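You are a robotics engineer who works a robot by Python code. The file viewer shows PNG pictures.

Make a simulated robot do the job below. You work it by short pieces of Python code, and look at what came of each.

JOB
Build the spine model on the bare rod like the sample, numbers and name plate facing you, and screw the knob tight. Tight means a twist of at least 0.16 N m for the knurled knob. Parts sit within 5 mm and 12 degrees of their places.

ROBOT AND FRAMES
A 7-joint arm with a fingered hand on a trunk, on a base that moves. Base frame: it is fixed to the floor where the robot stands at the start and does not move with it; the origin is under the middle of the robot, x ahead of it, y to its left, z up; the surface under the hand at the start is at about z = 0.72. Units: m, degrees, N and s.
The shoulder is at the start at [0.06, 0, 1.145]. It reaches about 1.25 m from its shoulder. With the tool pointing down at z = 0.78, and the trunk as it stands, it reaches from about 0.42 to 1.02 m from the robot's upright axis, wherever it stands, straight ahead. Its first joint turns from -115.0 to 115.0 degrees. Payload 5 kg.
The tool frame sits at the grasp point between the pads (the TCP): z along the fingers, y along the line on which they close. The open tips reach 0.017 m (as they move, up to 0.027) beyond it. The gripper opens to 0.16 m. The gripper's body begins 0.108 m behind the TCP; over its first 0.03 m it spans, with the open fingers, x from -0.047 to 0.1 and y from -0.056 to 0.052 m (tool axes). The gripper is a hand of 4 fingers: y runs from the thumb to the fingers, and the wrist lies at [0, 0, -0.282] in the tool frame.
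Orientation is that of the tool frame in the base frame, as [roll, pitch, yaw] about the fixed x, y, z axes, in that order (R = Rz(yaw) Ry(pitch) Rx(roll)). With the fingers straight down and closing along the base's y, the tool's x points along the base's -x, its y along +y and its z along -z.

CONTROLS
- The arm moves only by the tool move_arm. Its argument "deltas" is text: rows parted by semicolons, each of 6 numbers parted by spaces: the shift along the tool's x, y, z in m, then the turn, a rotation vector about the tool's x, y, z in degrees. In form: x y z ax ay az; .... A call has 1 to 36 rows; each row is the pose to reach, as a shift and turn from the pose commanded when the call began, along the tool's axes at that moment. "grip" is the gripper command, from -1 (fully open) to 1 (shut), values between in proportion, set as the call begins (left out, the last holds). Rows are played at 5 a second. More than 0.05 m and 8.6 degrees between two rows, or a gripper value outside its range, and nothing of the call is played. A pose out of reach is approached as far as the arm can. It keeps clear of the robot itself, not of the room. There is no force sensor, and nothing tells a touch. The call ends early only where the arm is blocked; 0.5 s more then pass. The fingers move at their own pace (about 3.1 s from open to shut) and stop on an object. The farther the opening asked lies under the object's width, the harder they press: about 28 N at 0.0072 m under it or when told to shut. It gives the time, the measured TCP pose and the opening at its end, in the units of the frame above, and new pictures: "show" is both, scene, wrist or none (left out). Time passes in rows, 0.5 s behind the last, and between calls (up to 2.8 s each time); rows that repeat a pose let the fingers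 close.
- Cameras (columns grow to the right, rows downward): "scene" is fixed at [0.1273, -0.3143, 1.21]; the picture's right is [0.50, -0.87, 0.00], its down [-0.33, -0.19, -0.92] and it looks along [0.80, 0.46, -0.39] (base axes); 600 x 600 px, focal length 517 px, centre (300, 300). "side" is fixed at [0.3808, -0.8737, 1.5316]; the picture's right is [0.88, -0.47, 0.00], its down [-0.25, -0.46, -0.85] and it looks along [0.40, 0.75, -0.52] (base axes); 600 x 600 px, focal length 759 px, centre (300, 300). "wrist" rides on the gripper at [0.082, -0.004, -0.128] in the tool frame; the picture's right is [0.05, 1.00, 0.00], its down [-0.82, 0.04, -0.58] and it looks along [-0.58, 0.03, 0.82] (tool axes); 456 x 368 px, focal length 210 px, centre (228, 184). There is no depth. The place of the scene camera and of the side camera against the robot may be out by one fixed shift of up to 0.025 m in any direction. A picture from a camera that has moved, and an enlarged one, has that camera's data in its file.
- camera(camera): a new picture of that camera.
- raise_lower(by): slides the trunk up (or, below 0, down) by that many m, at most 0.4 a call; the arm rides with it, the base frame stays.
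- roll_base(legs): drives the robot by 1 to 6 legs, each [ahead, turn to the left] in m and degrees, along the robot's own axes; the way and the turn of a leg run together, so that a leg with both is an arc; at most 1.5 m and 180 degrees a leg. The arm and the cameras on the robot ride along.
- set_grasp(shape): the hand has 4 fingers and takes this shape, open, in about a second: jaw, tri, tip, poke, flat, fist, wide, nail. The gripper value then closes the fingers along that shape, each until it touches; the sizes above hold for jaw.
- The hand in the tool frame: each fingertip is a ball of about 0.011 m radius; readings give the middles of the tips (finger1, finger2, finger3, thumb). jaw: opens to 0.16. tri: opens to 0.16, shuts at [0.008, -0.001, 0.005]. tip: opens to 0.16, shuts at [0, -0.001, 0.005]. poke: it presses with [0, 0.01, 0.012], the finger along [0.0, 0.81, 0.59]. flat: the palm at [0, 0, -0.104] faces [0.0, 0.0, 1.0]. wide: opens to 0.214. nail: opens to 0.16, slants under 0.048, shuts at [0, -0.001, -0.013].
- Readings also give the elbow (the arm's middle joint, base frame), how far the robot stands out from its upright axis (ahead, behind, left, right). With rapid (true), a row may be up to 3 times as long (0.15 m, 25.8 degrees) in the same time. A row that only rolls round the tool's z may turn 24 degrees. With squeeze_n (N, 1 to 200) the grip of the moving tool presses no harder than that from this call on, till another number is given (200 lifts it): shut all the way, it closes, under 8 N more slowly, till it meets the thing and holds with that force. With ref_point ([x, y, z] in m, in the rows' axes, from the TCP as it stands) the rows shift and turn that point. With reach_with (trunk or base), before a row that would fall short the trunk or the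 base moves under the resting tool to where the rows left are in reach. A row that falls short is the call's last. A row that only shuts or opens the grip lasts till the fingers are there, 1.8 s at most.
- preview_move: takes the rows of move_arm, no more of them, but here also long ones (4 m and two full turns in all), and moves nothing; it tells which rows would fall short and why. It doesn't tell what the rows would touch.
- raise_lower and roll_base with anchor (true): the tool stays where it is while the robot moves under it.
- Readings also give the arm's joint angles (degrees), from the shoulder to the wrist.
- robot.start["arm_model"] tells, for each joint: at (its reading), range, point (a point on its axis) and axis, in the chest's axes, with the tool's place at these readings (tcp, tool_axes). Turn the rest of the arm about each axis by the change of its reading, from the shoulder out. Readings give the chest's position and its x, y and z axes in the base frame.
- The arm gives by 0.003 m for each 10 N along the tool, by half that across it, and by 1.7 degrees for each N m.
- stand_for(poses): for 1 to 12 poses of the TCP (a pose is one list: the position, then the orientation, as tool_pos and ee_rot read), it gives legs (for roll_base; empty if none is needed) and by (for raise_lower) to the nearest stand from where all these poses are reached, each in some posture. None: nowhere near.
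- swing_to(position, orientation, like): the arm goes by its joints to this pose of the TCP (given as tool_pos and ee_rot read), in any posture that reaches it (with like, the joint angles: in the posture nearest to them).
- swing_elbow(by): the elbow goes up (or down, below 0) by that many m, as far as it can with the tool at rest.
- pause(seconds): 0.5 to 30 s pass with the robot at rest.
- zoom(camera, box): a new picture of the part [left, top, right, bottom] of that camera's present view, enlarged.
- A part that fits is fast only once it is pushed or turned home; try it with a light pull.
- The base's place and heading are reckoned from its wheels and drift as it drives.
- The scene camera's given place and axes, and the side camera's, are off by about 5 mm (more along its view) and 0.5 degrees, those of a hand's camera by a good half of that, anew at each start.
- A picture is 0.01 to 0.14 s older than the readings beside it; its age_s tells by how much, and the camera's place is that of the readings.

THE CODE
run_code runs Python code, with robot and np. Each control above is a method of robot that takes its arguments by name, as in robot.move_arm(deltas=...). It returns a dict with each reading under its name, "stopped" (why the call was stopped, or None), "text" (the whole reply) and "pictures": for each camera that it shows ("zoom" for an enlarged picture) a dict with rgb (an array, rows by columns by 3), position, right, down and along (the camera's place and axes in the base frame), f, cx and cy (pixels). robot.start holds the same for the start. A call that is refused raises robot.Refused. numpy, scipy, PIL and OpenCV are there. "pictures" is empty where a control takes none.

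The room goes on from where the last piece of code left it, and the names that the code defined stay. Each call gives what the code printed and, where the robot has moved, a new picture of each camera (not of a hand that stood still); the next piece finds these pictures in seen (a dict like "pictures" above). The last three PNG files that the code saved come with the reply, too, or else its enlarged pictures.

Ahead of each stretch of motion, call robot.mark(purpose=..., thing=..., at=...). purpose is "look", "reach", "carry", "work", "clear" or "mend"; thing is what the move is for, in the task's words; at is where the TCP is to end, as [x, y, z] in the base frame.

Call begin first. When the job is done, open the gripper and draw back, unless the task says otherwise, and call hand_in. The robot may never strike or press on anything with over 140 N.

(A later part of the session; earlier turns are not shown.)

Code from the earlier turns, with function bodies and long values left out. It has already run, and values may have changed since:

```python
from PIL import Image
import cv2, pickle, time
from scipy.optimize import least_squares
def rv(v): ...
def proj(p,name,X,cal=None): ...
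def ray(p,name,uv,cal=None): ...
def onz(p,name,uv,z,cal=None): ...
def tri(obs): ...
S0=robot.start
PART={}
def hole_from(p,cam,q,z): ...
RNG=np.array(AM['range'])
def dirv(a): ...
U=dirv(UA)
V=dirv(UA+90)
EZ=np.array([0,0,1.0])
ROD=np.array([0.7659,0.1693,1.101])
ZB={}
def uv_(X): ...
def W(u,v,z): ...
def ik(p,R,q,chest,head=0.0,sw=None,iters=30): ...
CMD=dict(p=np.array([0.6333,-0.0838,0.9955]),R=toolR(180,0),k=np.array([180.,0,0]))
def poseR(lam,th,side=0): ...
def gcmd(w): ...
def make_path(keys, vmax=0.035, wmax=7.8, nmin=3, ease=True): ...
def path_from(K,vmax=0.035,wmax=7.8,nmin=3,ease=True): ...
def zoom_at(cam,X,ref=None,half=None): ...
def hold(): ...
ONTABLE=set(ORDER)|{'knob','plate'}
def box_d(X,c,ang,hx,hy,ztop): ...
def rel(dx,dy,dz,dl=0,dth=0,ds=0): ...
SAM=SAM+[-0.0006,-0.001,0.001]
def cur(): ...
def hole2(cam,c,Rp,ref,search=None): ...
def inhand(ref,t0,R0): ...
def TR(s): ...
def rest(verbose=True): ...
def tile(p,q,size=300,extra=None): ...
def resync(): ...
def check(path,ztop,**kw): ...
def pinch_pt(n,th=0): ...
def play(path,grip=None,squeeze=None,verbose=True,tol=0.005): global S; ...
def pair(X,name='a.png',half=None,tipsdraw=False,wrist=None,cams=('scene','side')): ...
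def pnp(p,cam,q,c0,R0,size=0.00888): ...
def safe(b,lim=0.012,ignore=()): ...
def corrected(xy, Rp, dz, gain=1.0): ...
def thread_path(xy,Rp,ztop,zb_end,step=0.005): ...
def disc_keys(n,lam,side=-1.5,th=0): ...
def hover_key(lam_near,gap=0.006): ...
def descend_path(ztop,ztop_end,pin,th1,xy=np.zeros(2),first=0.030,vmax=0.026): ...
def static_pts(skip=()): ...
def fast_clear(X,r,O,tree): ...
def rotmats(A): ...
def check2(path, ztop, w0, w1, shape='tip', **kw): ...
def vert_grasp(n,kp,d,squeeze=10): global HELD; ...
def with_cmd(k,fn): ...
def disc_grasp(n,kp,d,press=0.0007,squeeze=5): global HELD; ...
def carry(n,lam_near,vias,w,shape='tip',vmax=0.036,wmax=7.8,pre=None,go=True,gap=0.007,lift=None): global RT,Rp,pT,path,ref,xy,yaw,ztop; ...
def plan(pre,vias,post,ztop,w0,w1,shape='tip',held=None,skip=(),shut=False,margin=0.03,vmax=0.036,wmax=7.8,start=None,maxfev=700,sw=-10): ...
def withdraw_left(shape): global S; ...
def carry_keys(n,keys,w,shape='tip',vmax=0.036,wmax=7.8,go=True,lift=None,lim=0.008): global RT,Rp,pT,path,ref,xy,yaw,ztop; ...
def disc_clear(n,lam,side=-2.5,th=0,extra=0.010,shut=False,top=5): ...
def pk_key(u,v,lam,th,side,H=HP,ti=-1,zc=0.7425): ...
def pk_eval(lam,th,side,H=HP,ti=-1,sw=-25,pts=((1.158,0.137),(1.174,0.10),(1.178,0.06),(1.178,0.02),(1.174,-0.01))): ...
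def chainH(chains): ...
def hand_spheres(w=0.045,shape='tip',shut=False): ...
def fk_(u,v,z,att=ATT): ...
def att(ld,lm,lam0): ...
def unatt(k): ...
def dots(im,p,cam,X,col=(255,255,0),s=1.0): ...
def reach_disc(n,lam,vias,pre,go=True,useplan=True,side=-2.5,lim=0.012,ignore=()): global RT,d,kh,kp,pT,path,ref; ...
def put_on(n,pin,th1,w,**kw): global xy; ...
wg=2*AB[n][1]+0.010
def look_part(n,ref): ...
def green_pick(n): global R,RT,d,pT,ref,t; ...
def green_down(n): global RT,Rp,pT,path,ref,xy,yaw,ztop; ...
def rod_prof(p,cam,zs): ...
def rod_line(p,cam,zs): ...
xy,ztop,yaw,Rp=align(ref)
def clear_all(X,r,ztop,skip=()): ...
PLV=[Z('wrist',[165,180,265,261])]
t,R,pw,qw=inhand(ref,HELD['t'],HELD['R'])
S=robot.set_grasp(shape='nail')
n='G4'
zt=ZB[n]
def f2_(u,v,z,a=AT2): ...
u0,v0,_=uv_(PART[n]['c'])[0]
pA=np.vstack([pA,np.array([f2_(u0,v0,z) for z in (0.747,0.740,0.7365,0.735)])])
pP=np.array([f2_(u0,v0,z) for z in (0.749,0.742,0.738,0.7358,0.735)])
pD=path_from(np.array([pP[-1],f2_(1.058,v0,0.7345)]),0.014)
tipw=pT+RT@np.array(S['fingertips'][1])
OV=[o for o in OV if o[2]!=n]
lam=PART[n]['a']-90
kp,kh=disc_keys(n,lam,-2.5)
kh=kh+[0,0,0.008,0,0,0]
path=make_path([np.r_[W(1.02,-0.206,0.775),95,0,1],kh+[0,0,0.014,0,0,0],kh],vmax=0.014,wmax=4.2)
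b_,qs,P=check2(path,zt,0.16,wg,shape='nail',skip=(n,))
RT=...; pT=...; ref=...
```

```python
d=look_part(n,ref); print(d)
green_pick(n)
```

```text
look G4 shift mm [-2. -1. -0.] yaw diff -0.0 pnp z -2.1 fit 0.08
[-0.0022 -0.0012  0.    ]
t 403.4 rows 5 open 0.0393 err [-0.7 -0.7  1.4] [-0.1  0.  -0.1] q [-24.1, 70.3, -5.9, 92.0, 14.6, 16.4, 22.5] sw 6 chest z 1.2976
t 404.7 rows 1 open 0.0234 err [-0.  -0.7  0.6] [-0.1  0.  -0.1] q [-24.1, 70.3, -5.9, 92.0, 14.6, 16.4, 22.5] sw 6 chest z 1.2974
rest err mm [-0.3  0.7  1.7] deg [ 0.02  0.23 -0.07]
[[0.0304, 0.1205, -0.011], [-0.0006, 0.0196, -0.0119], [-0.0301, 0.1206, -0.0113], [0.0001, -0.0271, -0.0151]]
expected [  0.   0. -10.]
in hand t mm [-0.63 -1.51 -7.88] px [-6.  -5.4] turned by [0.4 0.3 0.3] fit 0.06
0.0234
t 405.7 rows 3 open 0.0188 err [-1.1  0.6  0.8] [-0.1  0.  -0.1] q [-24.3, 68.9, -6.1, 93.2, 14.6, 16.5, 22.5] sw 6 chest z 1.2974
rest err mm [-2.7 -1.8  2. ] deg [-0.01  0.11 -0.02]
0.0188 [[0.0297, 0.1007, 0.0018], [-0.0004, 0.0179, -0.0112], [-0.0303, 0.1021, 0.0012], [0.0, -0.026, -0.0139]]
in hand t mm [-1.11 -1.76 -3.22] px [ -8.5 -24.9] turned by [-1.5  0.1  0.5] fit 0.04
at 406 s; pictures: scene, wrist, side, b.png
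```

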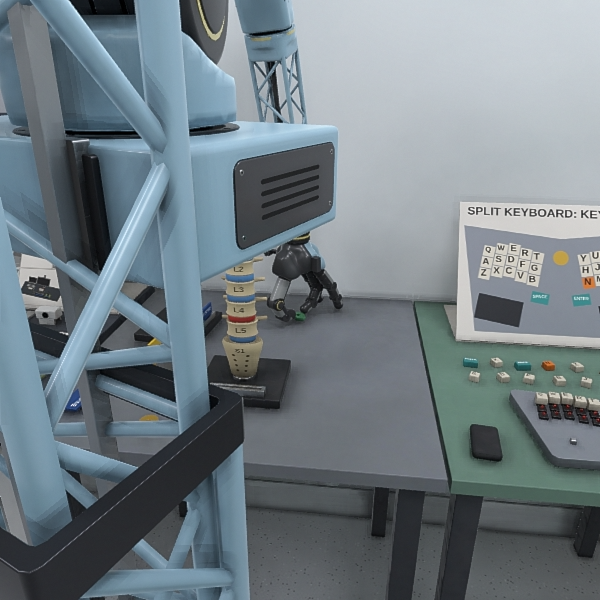

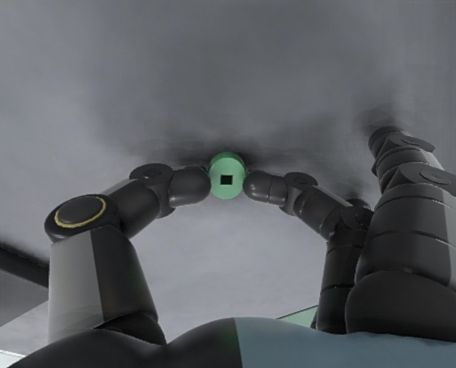

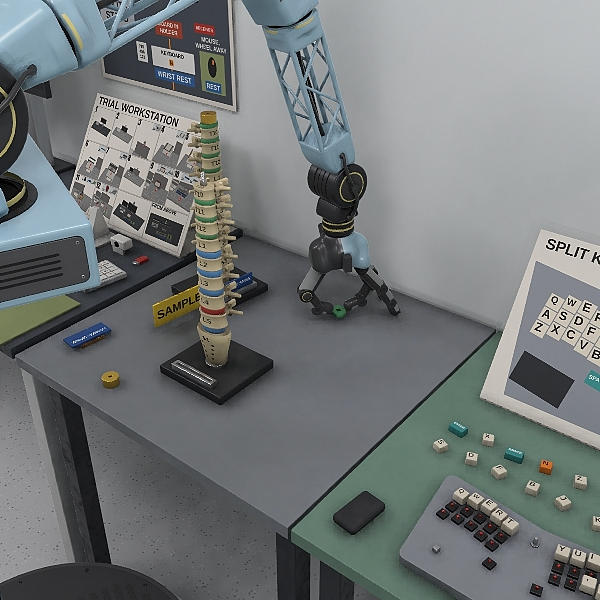

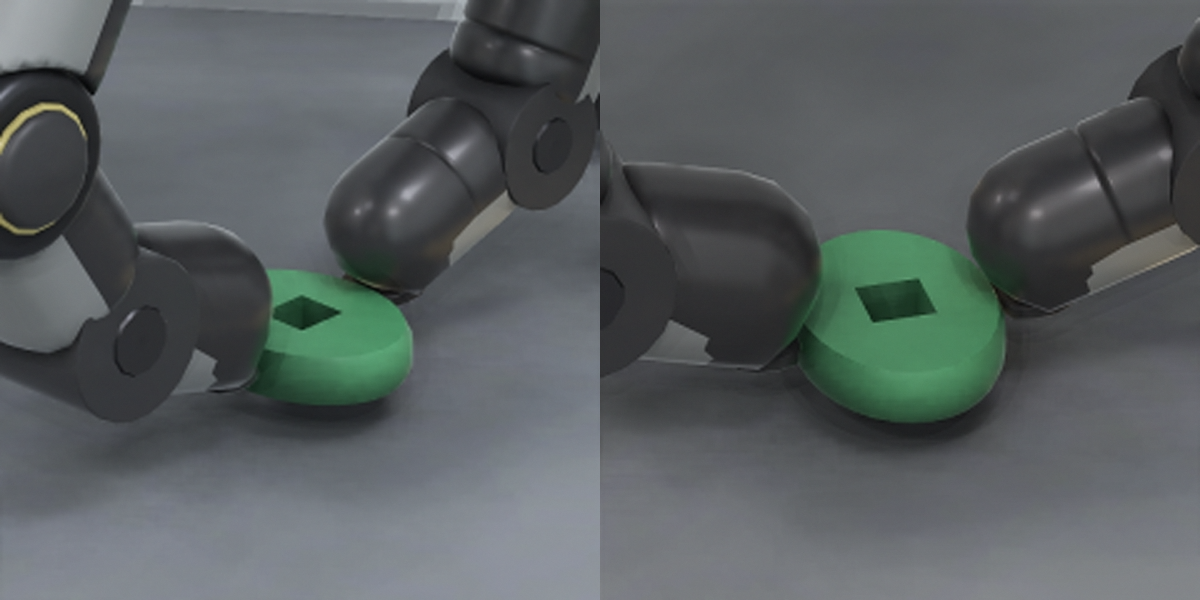

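```python
cw=pT+RT@t; e_=0.5*(pT+TR(S)[0])-CMD['p']; cxy=(CMD['p']+CMD['R']@t)[:2]
robot.mark(purpose='mend',thing='green disc: grip it lower',at=[float(cxy[0]),float(cxy[1]),0.717])
play(np.array([rel(0,0,-3),rel(0,0,-5)]))
PART[n]['c']=np.r_[cxy,0.7275]; ONTABLE.add(n)
kp,_=disc_keys(n,CMD['k'][0],-1.2); kp=kp+np.r_[CMD['R'][:,1]*0.0007+[0,0,-0.0016],0,0,0]
play(np.array([cur(),cur(),cur()*0.5+kp*0.5,kp]),grip=gcmd(0.036)); pT,RT,ref=rest(); print(S['fingertips'])
t,R,pw,qw=inhand(ref,RT.T@(PART[n]['c']-pT),RT.T@rv(np.radians([0,0,PART[n]['a']])))
pair(PART[n]['c'],half=0.4,name='b.png')
```

```text
t 406.5 rows 2 open 0.0188 err [ 0.5 -0.1  0.4] [-0.2 -0.4 -0.1] q [-24.4, 69.5, -6.2, 92.7, 14.6, 16.1, 22.6] sw 6 chest z 1.2975
t 408.7 rows 4 open 0.0364 err [0.3 0.6 1.6] [ 0.2  0.1 -0.2] q [-23.2, 70.5, -5.2, 91.4, 14.5, 17.8, 22.0] sw 5 chest z 1.2976
rest err mm [-1.   0.7  3. ] deg [ 0.15  0.22 -0.15]
[[0.0297, 0.1243, -0.0149], [-0.0001, 0.0282, -0.0121], [-0.0298, 0.1252, -0.0149], [0.0003, -0.0315, -0.014]]
in hand t mm [-0.62  0.4  -7.95] px [10.6 -4.6] turned by [0.5 0.2 1.1] fit 0.06
at 409 s; pictures: scene, wrist, side, b.png
```

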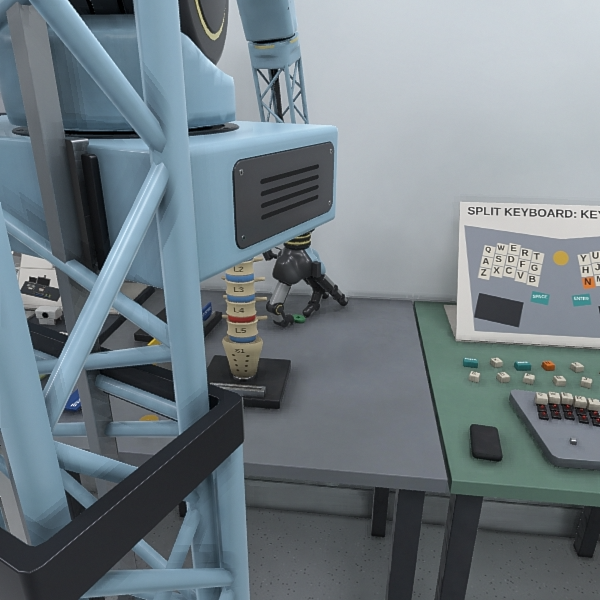

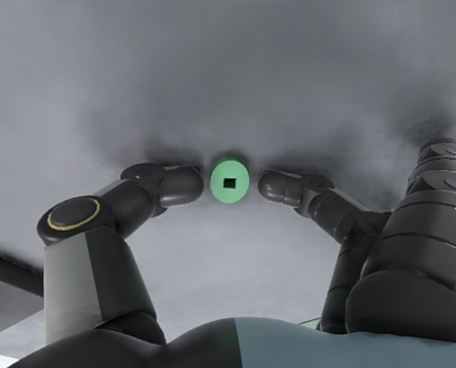

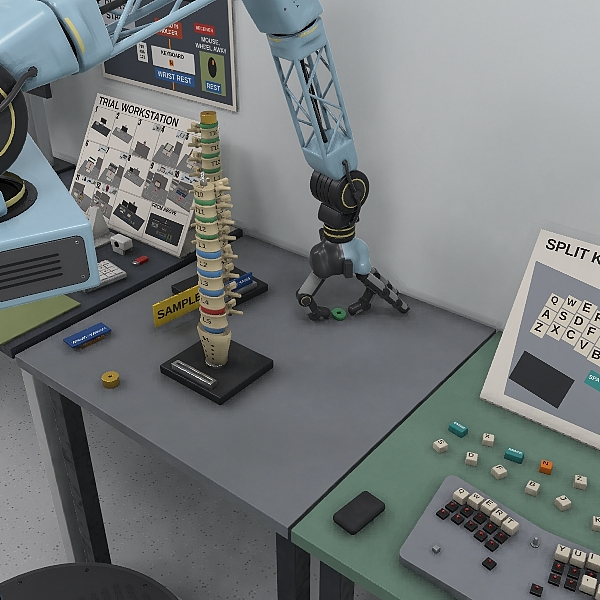

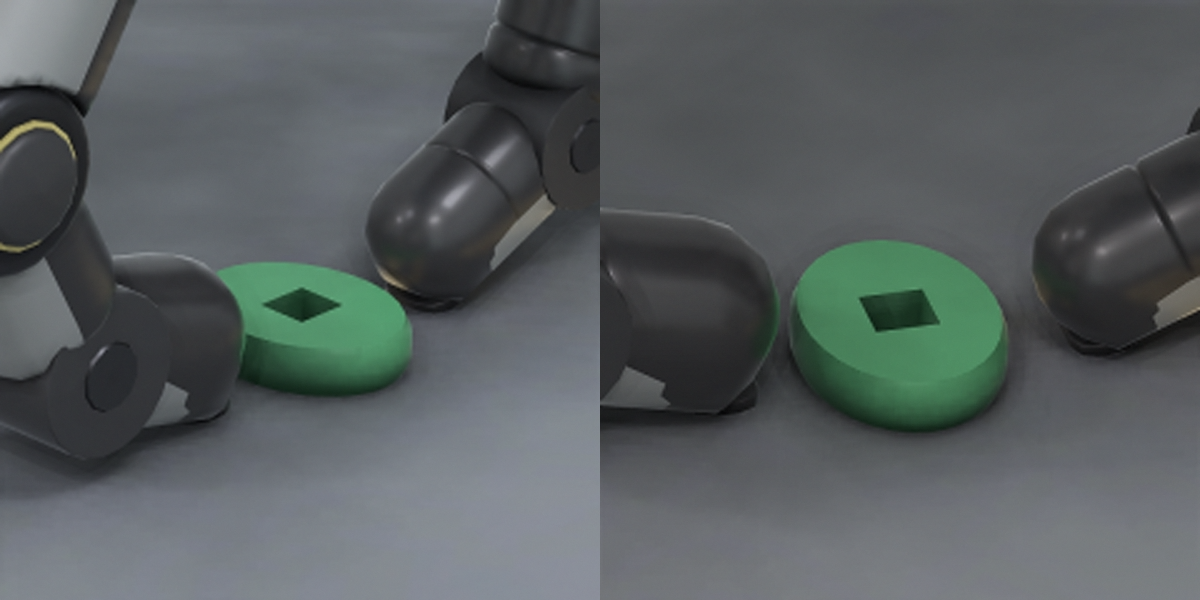

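```python
HELD=dict(n=n,t=t,R=R); ONTABLE.discard(n)
play(hold(),grip=1,squeeze=5); print(S['fingertips']); c0=cur()
robot.mark(purpose='carry',thing='green disc to the rod',at=[float(ROD[0]),float(ROD[1]),1.11])
play(np.array([c0+[0,0,z/1000,0,0,0] for z in (0.8,1.6,2.4,3.1,3.8,4.5,5.3,6.5,9,13)])); pT,RT,ref=rest(); print(S['opening'],S['fingertips'])
t,R,pw,qw=inhand(ref,HELD['t']+[0,-0.002,0.002],HELD['R']); HELD['t']=t; HELD['R']=R
pair(pT+RT@t,half=0.4,name='b.png')
```

```text
t 409.4 rows 1 open 0.028 err [ 0.5 -0.4  1.8] [ 0.2  0.4 -0.1] q [-23.1, 70.5, -5.1, 91.4, 14.5, 18.0, 21.9] sw 5 chest z 1.2974
[[0.0296, 0.1252, -0.0154], [0.0001, 0.0217, -0.0121], [-0.0298, 0.1252, -0.0149], [-0.0002, -0.0266, -0.0148]]
t 411.7 rows 10 open 0.0205 err [ 0.3  1.2 -1. ] [ 0.2 -0.  -0.1] q [-23.5, 69.3, -5.4, 92.3, 14.5, 17.8, 22.1] sw 5 chest z 1.2974
rest err mm [-0.5  1.3  0.1] deg [ 0.05 -0.08 -0.02]
0.0205 [[0.0301, 0.1064, 0.0005], [-0.0001, 0.0189, -0.0124], [-0.0303, 0.1015, 0.0014], [0.0002, -0.0257, -0.0141]]
in hand t mm [ 0.45 -2.79 -6.41] px [-16.4 -20.8] turned by [-12.5   0.2   1.7] fit 0.02
at 412 s; pictures: scene, wrist, side, b.png
```

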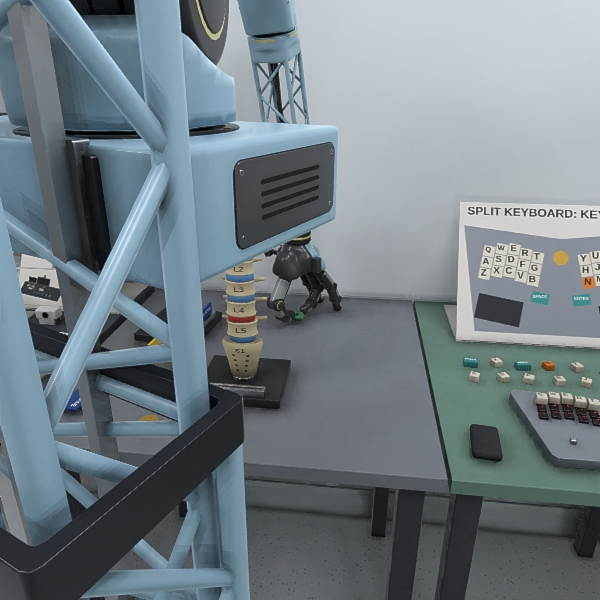

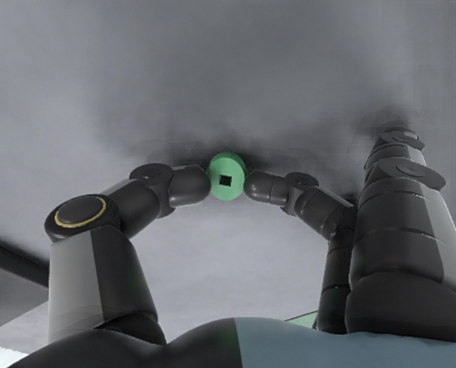

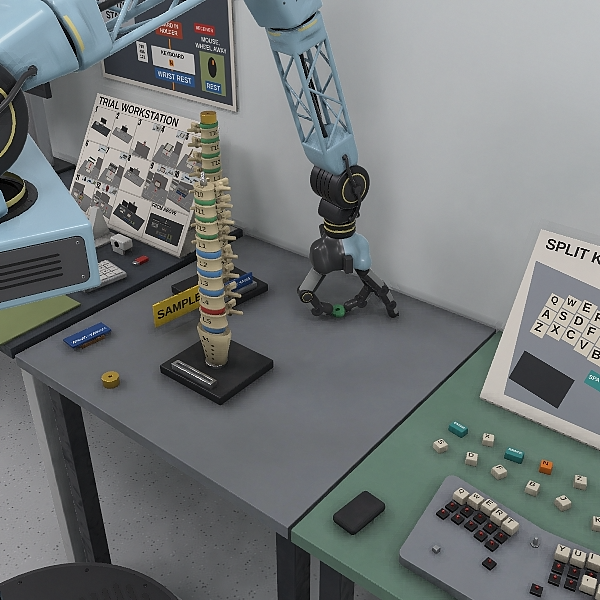

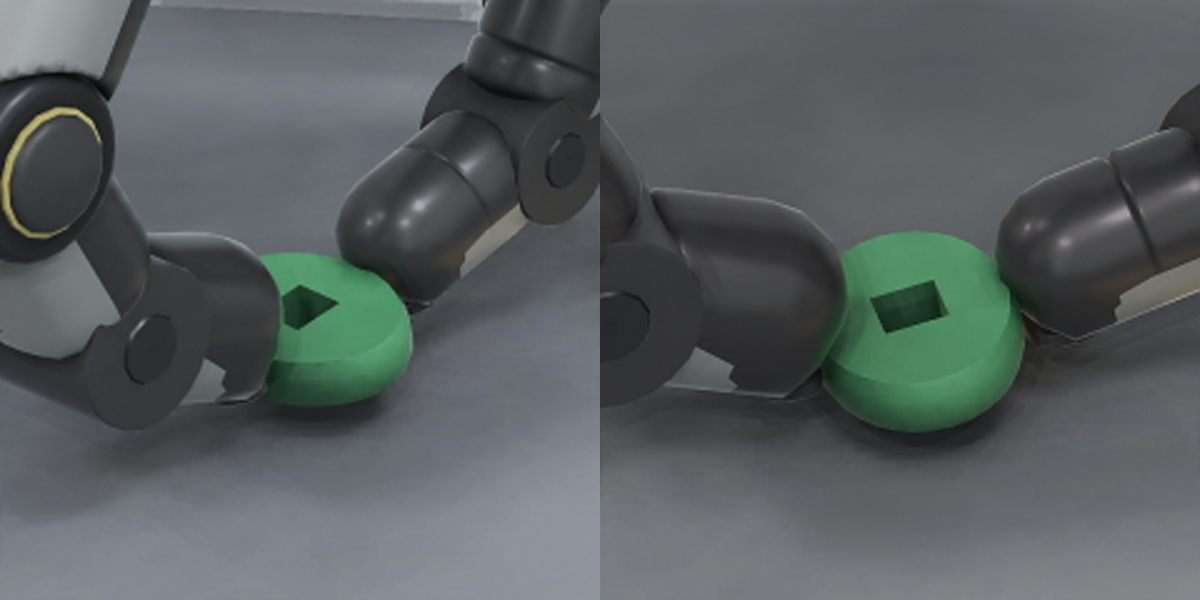

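```python
kh=hover_key(113,0.007); c0=cur(); print(kh)
keys=[c0+[-0.006,-0.002,0.04,1,0,0.5],np.r_[0.975,0.205,0.94,90,0,3],np.r_[0.87,0.185,1.115,104,0,8],kh+[0.005,0.001,0.02,-1,0,0],kh]
ok=carry_keys(n,keys,0.019,shape='nail',vmax=0.028,wmax=6); print(ok)
```

```text
[  0.7664   0.1686   1.1098 115.7038   0.1879  11.0423]
rows 23 tight: [('part:rod', 1, 22), ('hand:table', 6, 0), ('part:table', 10, 0), ('hand:rod', 12, 22), ('part:stack', 20, 22), ('hand:stack', 23, 22)]
  q end [-25.  16.   0. 135.  -1.  41.   0.] sw 0 margin [ 87.  32. 142.  12. 150.  71. 150.] max step [1. 3. 1. 3. 1. 2. 1.]
t 416.7 rows 23 open 0.0204 err [ 0.6 -0.3  0.2] [-0.1  0.1 -0.4] q [-25.4, 15.8, -0.2, 134.5, -0.2, 40.9, 0.1] sw 0 chest z 1.2982
rest err mm [-0.5  0.9  0.7] deg [-0.06  0.35 -0.2 ]
in hand t mm [ 0.64 -2.33 -6.51] px [-12.4 -21.5] turned by [0.4 0.2 0.5] fit 0.09
side 0.09 wrist 0.22 rod 3.50 (0.53) -> offset mm [-2.16 -5.62] top z 1.1188 | by readings [0.06 0.82] 1.1173 | yaw -0.7 up [0.7 0.1]
True
at 417 s; pictures: scene, wrist, side, t.png
```

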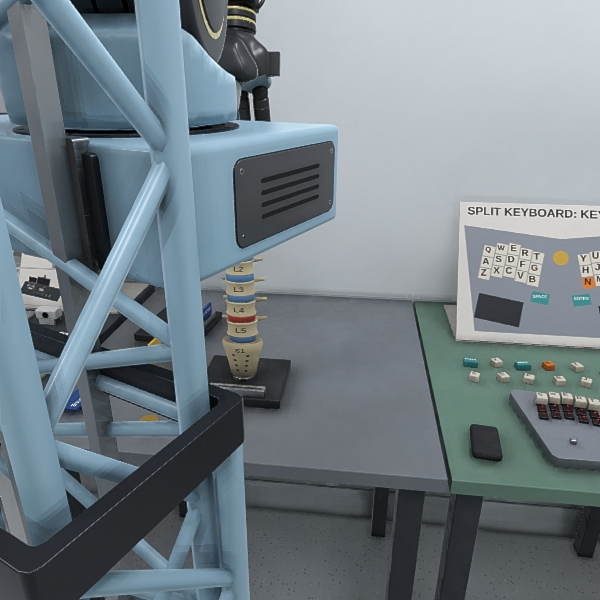

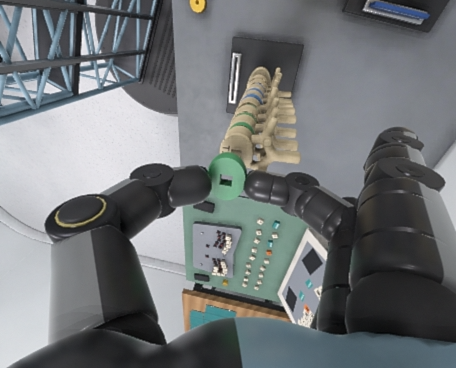

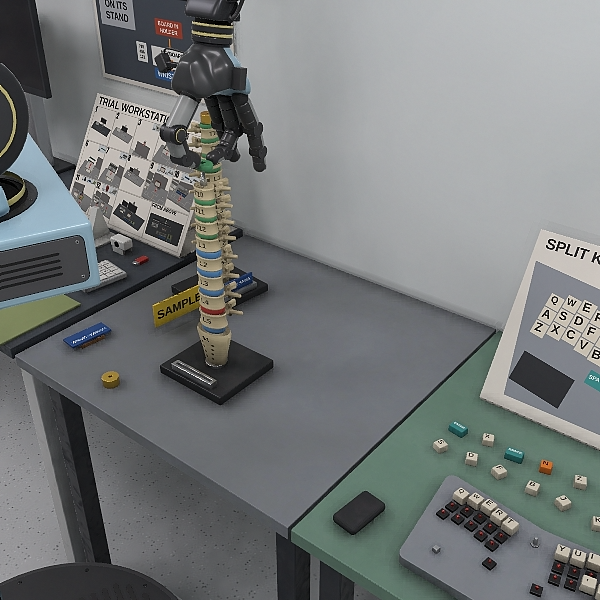

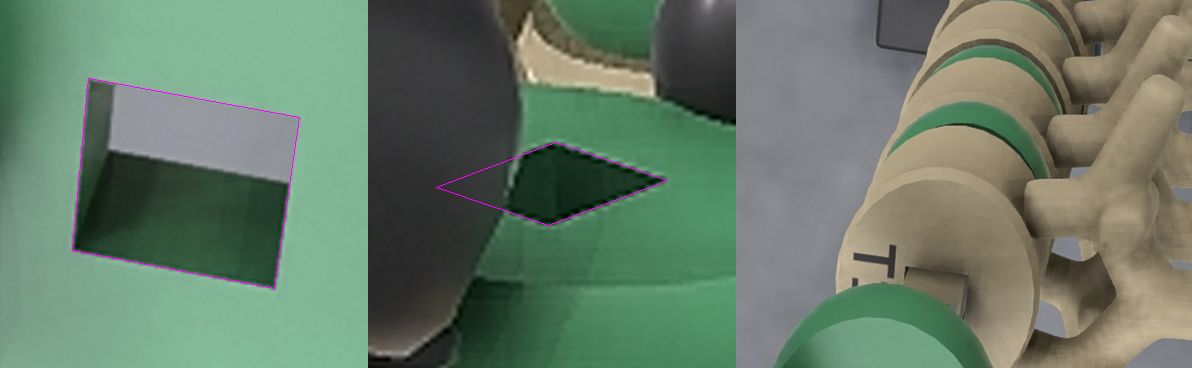

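```python
pr=zoom_at('wrist',np.r_[ROD[:2],1.075],ref)
im=cv2.resize(pr['rgb'],None,fx=2,fy=2,interpolation=cv2.INTER_CUBIC)
C4=np.array([np.r_[ROD[:2],z]+0.004*V+s2*0.004*U for z in (1.0805,1.084,1.087) for s2 in (-1,1)])
dots(im,pr,'wrist',C4,s=2,col=(255,0,0)); print(proj(pr,'wrist',C4)*2)
Image.fromarray(im).save('a.png')
```

```text
[[392.923  348.7751]
 [507.0049 368.2123]
 [383.6241 371.4641]
 [499.5512 391.3296]
 [375.4063 391.5155]
 [492.9631 411.7625]]
at 417 s; pictures: a.png
```

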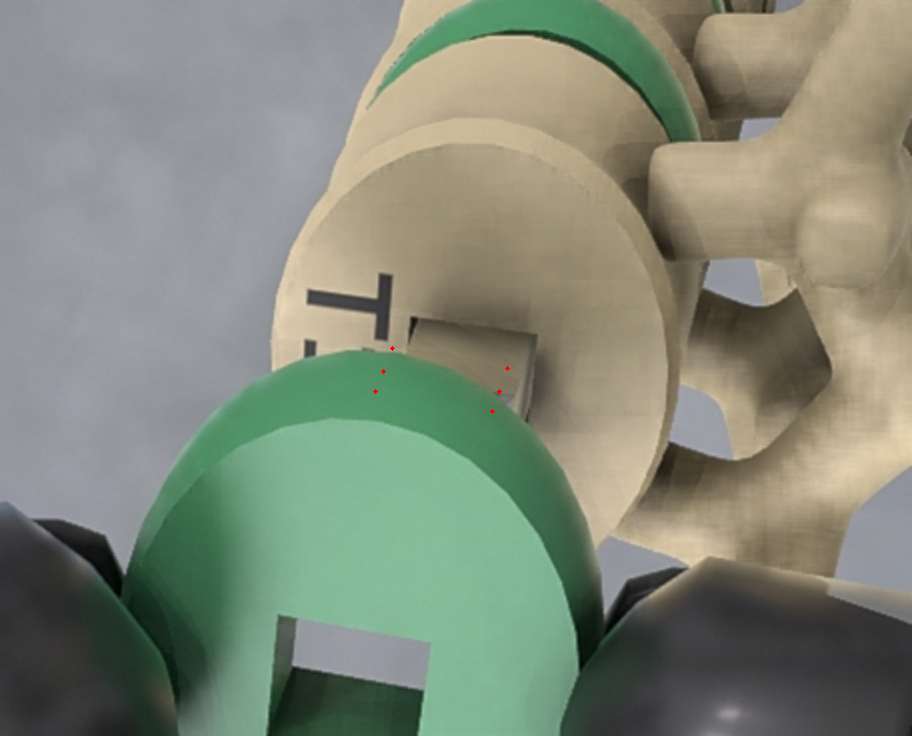

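```python
t,R,pw,qw=inhand(ref,HELD['t'],HELD['R']); HELD['t']=t
robot.mark(purpose='carry',thing='green disc down the rod',at=[float(ROD[0]),float(ROD[1]),float(ZB[n]+0.005)])
play(thread_path(np.array([-0.00035,-0.0005]),Rp,1.118,1.0945)); pT,RT,ref=rest(); print(S['opening'])
t,R,pw,qw=inhand(ref,HELD['t'],HELD['R']); zs=zoom_at('side',ROD,S0['pictures']['side'],0.3)
Image.fromarray(np.hstack([tile(pw,qw,600),zs['rgb']])).save('t.png'); print(qw)
```

```text
in hand t mm [ 0.62 -2.33 -6.48] px [-12.4 -21.5] turned by [0.5 0.2 0.5] fit 0.09
t 417.9 rows 5 open 0.0204 err [ 0.9  0.4 -0.7] [ 0.2  0.3 -0.3] q [-25.4, 17.3, 0.0, 135.2, -0.4, 38.0, -0.4] sw 0 chest z 1.2982
rest err mm [-0.5 -0.6  0.2] deg [ 0.07  0.35 -0.1 ]
0.0204
in hand t mm [ 0.52 -2.33 -6.35] px [-12.4 -21.5] turned by [0.4 0.3 0.5] fit 0.08
[[193.0916 207.7468]
 [266.6266 221.5647]
 [275.5647 159.6113]
 [198.9501 145.2739]]
at 418 s; pictures: scene, wrist, side, t.png
```

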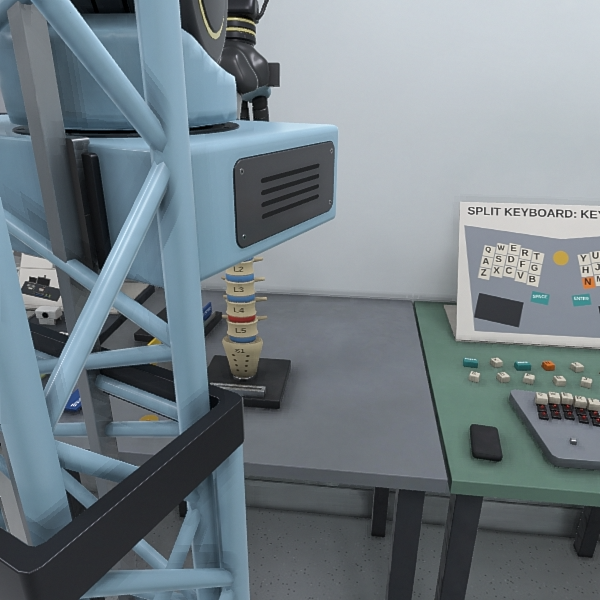

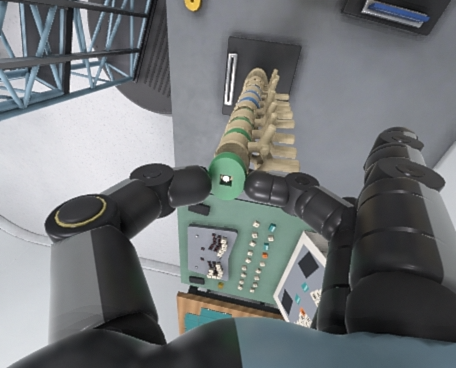

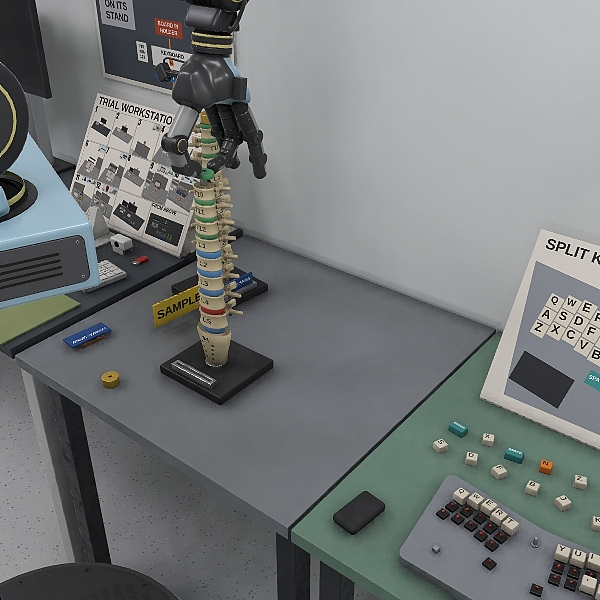

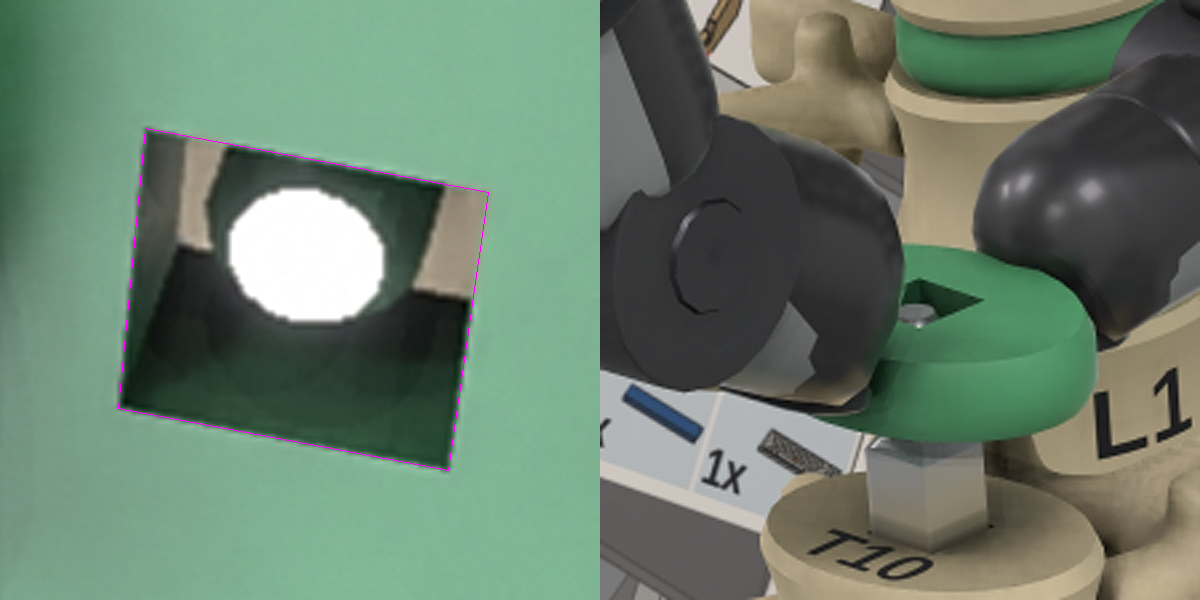

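```python
dx=0.55*V
play(np.array([rel(dx[0],dx[1],-z) for z in (1.5,4.5,7.5,10.5,12.5)])); pT,RT,ref=rest(); print(S['opening'])
pair(np.r_[ROD[:2],1.088],half=0.4,name='b.png',cams=('side',),wrist=[170,125,290,222])
```

```text
t 419.3 rows 5 open 0.0201 err [ 1.7 -0.2  0.7] [ 0.2  0.2 -0.3] q [-25.4, 18.8, 0.1, 135.4, -0.4, 36.2, -0.3] sw 0 chest z 1.2982
rest err mm [-0.  -0.8  1.1] deg [ 0.07  0.26 -0.17]
0.0201
at 419 s; pictures: scene, wrist, side, b.png
```

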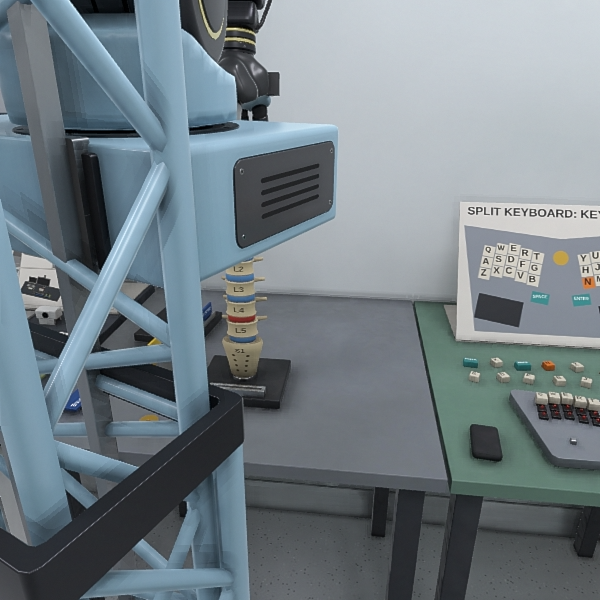

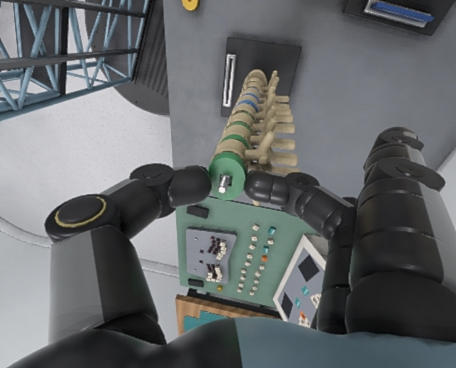

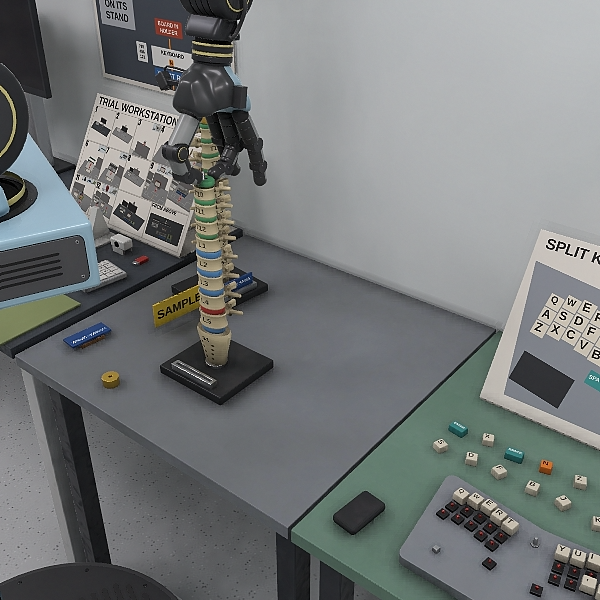

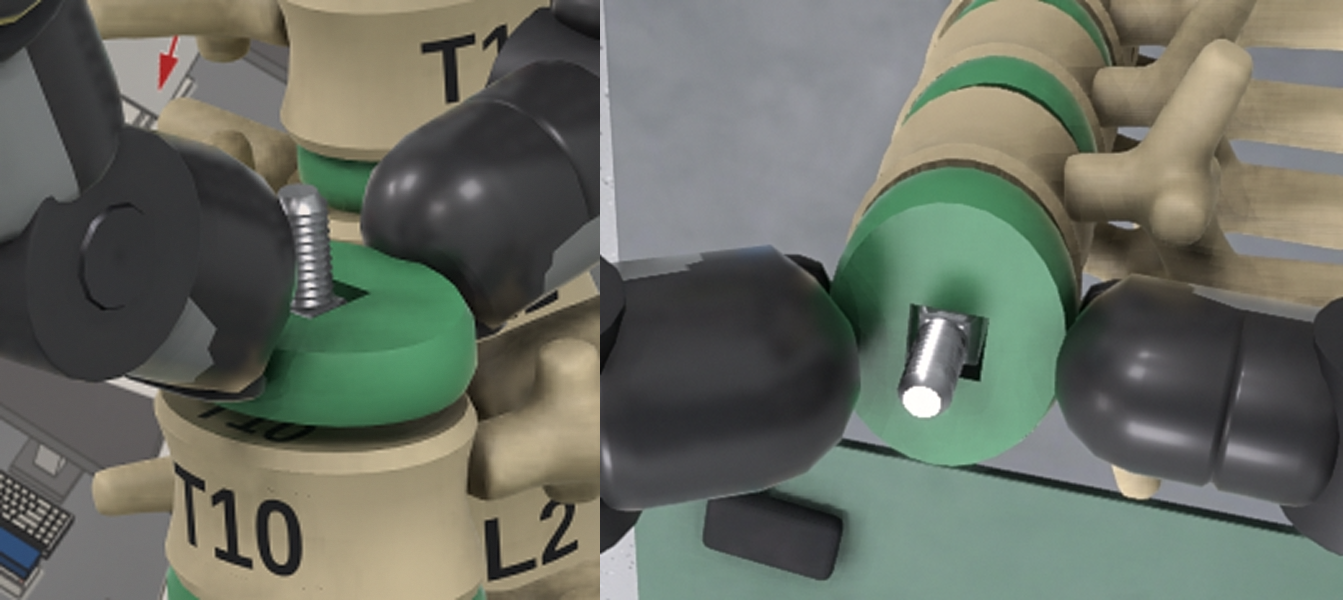

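```python
zp=zoom_at('side',np.array([0.585,0.368,0.735]),S0['pictures']['side'],0.6)
zsl=zoom_at('side',ROD-0.054*U-[0,0,0.35],S0['pictures']['side'],0.6)
zsl2=zoom_at('scene',ROD-0.054*U-[0,0,0.35],S0['pictures']['scene'],0.7)
zsp=zoom_at('side',np.r_[SAM[:2],0.76]+0.054*dirv(286.4)+0.02*dirv(16),S0['pictures']['side'],0.5)
Image.fromarray(np.hstack([zp['rgb'],zsl['rgb'],zsl2['rgb']])).save('a.png')
Image.fromarray(np.hstack([cv2.resize(p_['rgb'],None,fx=2,fy=2,interpolation=cv2.INTER_CUBIC) for p_ in PLV])).save('b.png')
print(RNG)
```

```text
[[-112.  112.]
 [ -18.  155.]
 [-147.  147.]
 [   2.  147.]
 [-164.  164.]
 [-115.  115.]
 [-172.  172.]]
at 419 s; pictures: a.png, b.png
```

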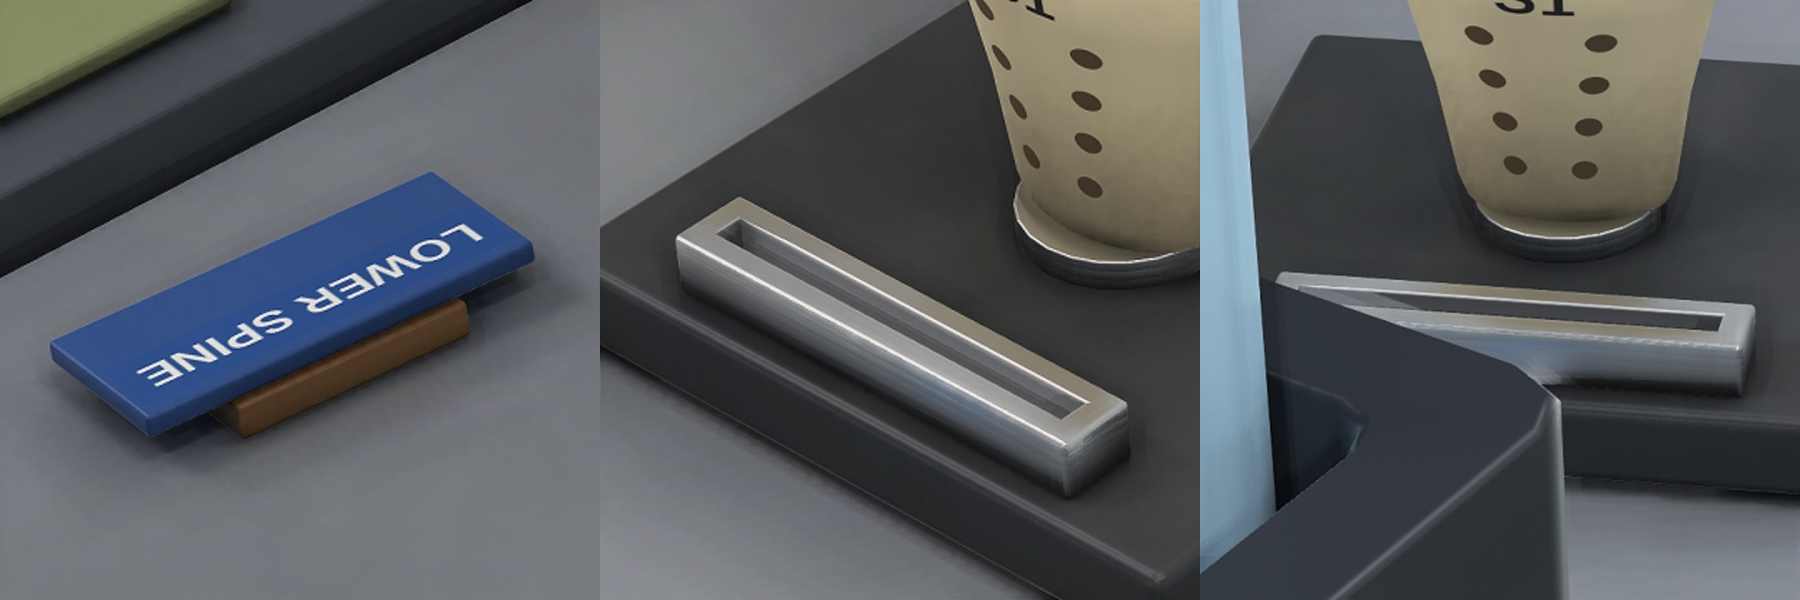

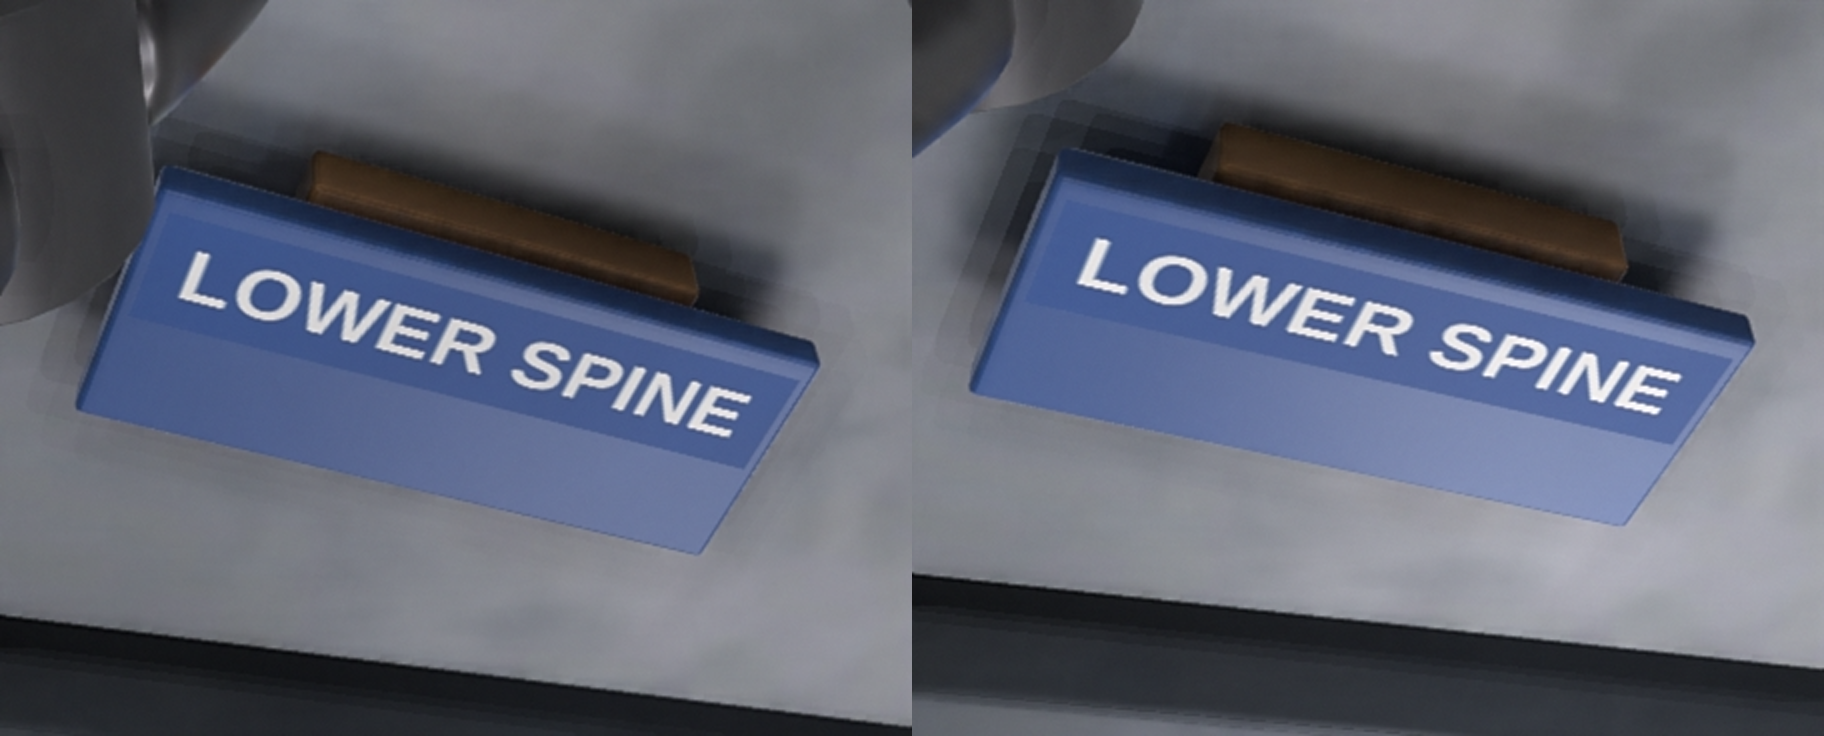

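```python
def plate_pts(x):
    c=np.array(x[:3]); e1=dirv(x[3]+180); up=dirv(x[3]-90); L,Wd,T=x[4:7]   # e1: reading direction
    f=lambda a,b,k: c+e1*a*L/2+up*b*Wd/2-EZ*k*T
    return dict(TL=f(-1,1,0),TR=f(1,1,0),BR=f(1,-1,0),BL=f(-1,-1,0),TLl=f(-1,1,1),TRl=f(1,1,1),BRl=f(1,-1,1))
obs=[(zp,'side',dict(TL=(535,241),BL=(433,171),BR=(49,343),TR=(149,418),TLl=(535,260),TRl=(149,437),BRl=(49,361)),1.0),
     (PLV[0],'wrist',{k:np.array(v)/2 for k,v in dict(TL=(164,187),TLl=(162,165),TR=(821,363),TRl=(817,341),BR=(701,556),BL=(82,411)).items()},1.0),
     (PLV[1],'wrist',{k:np.array(v)/2 for k,v in dict(TL=(151,175),TLl=(147,147),TR=(844,341),TRl=(838,315),BR=(714,528),BL=(64,393)).items()},1.0)]
def f_(x):
    P_=plate_pts(x); r=[]
    for j,(p_,c_,o_,w_) in enumerate(obs):
        off=np.zeros(3) if j==0 else x[7+3*(j-1):10+3*(j-1)]
        for k,uv in o_.items(): r+=list(proj(p_,c_,P_[k]+off)[0]-uv)
    return np.r_[r,x[7:]/0.0008]
s=least_squares(f_,np.r_[0.585,0.368,0.736,17,0.083,0.035,0.004,np.zeros(6)],x_scale=np.r_[[0.001]*3,1,[0.001]*9]); PLX=s.x[:7]; print(s.x.round(4),np.sqrt(np.mean(s.fun**2)))
def slot_pts(x):
    c=np.array(x[:3]); u=dirv(x[3]); v=dirv(x[3]+90); g=lambda a,b,L,Wd: c+v*a*L/2+u*b*Wd/2
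    return [g(1,-1,x[4],x[5]),g(1,1,x[4],x[5]),g(-1,1,x[4],x[5]),g(-1,-1,x[4],x[5]),g(1,-1,x[6],x[7]),g(1,1,x[6],x[7]),g(-1,1,x[6],x[7]),g(-1,-1,x[6],x[7])]
o1={0:(116,234),1:(140,217),2:(491,402),3:(466,420),4:(75,236),5:(140,196),6:(530,404),7:(466,448)}; o2={2:(523,317),3:(520,331),5:(78,271),6:(557,305),7:(546,346)}
def g_(x):
    P_=slot_pts(x); return np.array([proj(zsl,'side',P_[k])[0]-uv for k,uv in o1.items()]+[proj(zsl2,'scene',P_[k])[0]-uv for k,uv in o2.items()]).ravel()
s=least_squares(g_,np.r_[(ROD-0.054*U)[:2],0.7505,23,0.085,0.0057,0.095,0.015],x_scale=np.r_[[0.001]*3,1,[0.001]*4]); SLX=s.x; print(s.x.round(4),np.sqrt(np.mean(s.fun**2)),uv_(SLX[:3]-ROD).round(4))
for uv in ((245,438),(469,333)): print('block foot',onz(zp,'side',uv,0.72).round(4))
Image.fromarray(zsp['rgb']).save('a.png')
```

```text
[ 0.5853  0.3797  0.7315 16.9319  0.0838  0.0356  0.0041 -0.0014 -0.0001 -0.0005 -0.0004 -0.     -0.0006] 1.1081167830807157
[ 0.7133  0.1467  0.7511 23.2441  0.0856  0.0059  0.0964  0.0153] 1.348075647859947 [[-0.0559 -0.0003 -0.3505]]
block foot [[0.5675 0.3529 0.72  ]]
block foot [[0.6144 0.3674 0.72  ]]
at 419 s; pictures: a.png
```

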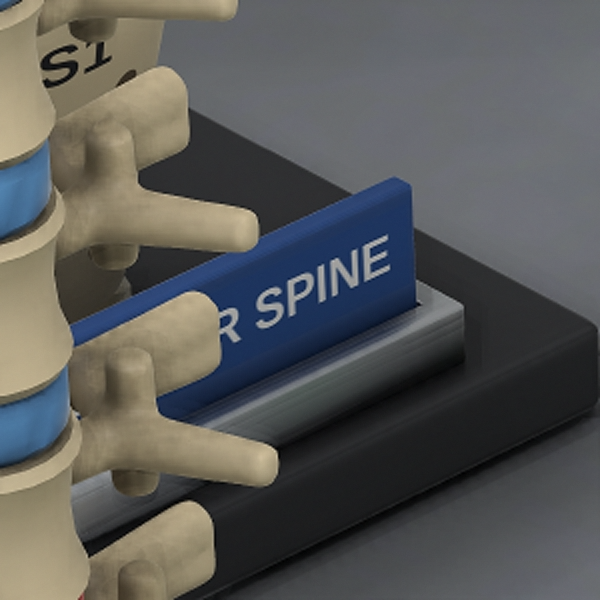

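```python
PLX[2]=0.7318; PL_L,PL_W,PL_T=0.084,0.036,0.004
_ca3=clear_all
def clear_all(X,r,ztop,skip=()):
    D=_ca3(X,r,ztop,skip)
    if 'plate' in D: D['plate']=np.min(box_d(X,PLX[:3],PLX[3],0.042,0.018,0.732)-r)
    return D
TH1=25; PINP=np.array([0,0.0,0.005])
upP=dirv(PLX[3]-90); pinW=np.r_[PLX[:2],0.7318]+upP*0.009
kpP=np.r_[pinW-poseR(PLX[3]-90,TH1,0)@PINP,PLX[3]-90,TH1,0]
slotc=SLX[:3].copy(); pinS=np.r_[slotc[:2],0.74+0.027]
ksP=np.r_[pinS-poseR(23.07,TH1-90,0)@PINP,23.07,TH1-90,0]
ch2=np.array([0.036,0.0015,1.298]); c0=cur(); st=c0+[-0.32,0,0.06,0,0,0]
q0,_,_=ik(st[:3],poseR(*st[3:]),S['joint angles'],ch2,0.0); print(q0.round(0))
p1=path_from(np.array([st,np.r_[0.50,0.27,1.02,40,8,4],np.r_[0.57,0.35,0.87,-45,20,0],kpP+[0,0,0.06,0,0,0],kpP+[0,0,0.03,0,0,0]]),0.036,7.8)
b_,qs,P=check(p1,1.0885,w=0.1,chest=ch2,head=0.0,q=q0,start=st,skip=('plate',)); print(qs[::3].round(0))
b_,qs,P=check(np.array([kpP]),1.0885,w=0.096,chest=ch2,head=0.0,q=qs[-1],start=p1[-1],skip=('plate',))
p2=path_from(np.array([kpP,kpP+[0,0,0.04,0,0,0],np.r_[0.60,0.29,0.83,-45,-5,0],np.r_[0.66,0.17,0.83,10,-50,0],ksP+[-0.003,0,0.035,0,0,0],ksP+[0,0,0.018,0,0,0],ksP]),0.03,7)
b_,qs,P=check(p2,1.0885,w=0.084,chest=ch2,head=0.0,q=qs[-1],start=kpP,skip=('plate',),shut=True); print(qs[::3].round(0),P[3],P[5])
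X,e=tri([(zsp,'side',[405,182]),(zsp,'side',[405,182])]) if False else (None,None)
foot=onz(zsp,'side',[416,305],0.751)[0]; C,dv=ray(zsp,'side',[411,188]); dv=dv[0]; s_=(foot[:2]-C[:2])@dv[:2]/(dv[:2]@dv[:2]); print('sample plate top',(C+s_*dv).round(4))
```

```text
[-26.  12.   0. 134.  -1.  44.   0.]
rows 28 tight: [('hand:table', 30, 27), ('hand:sign', 42, 27), ('hand:ltable', 48, 27), ('hand:stack', 72, 24), ('hand:knob', 90, 27), ('hand:rod', 91, 23), ('arm:stack', 94, 27)]
  q end [-27.  65.  -2. 106.  81.  27. 111.] sw 2 limit margin [ 68.  30. 131.  13.  83.  71.  55.] min|j6| 27.0 max step [3. 3. 3. 2. 7. 3. 7.]
[[-26.  12.   0. 134.  -1.  44.   0.]
 [-29.  16.  -2. 133.   2.  40.  16.]
 [-34.  22.  -5. 131.   6.  36.  38.]
 [-40.  28. -10. 127.  12.  34.  57.]
 [-43.  35. -13. 122.  20.  34.  74.]
 [-44.  41. -15. 117.  28.  37.  89.]
 [-43.  48. -16. 112.  38.  39. 102.]
 [-39.  53. -14. 109.  50.  38. 113.]
 [-33.  57.  -8. 109.  66.  33. 117.]
 [-28.  64.  -2. 107.  80.  27. 112.]]
rows 1 tight: [('hand:table', 0, 0), ('hand:ltable', 33, 0), ('hand:sign', 34, 0), ('hand:knob', 70, 0), ('hand:stand', 73, 0), ('hand:stack', 74, 0), ('arm:stack', 92, 0)]
  q end [-27.  68.  -1. 104.  83.  26. 108.] sw 1 limit margin [ 85.  83. 145.  41.  81.  88.  61.] min|j6| 26.0 max step [1. 3. 1. 2. 2. 1. 2.]
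rows 24 tight: [('hand:table', 0, 0), ('hand:stand', 4, 23), ('hand:ltable', 29, 0), ('hand:sign', 37, 0), ('hand:stack', 40, 21), ('hand:knob', 56, 23), ('hand:rod', 60, 21)]
  q end [-29.  84. -18. 119.  -4. -89. 108.] sw 27 limit margin [ 59.  71. 124.  15.  81.  26.  48.] min|j6| 1.0 max step [5. 5. 5. 4. 6. 9. 5.]
[[-27.  68.  -1. 104.  83.  26. 108.]
 [-31.  61.  -6. 108.  75.  27. 116.]
 [-44.  58. -18. 110.  59.  25. 124.]
 [-52.  58. -23. 114.  52.  14. 120.]
 [-49.  57. -17. 121.  46.  -8. 110.]
 [-41.  59. -10. 128.  28. -34. 109.]
 [-36.  66. -12. 132.  10. -61. 109.]
 [-31.  78. -18. 126.  -4. -86. 109.]
 [-29.  84. -18. 119.  -4. -89. 108.]] [0.5402 0.233  1.3059] [0.4741 0.0449 0.8882]
sample plate top [0.9329 0.378  0.7742]
at 419 s; pictures: none, as the robot has not moved
```

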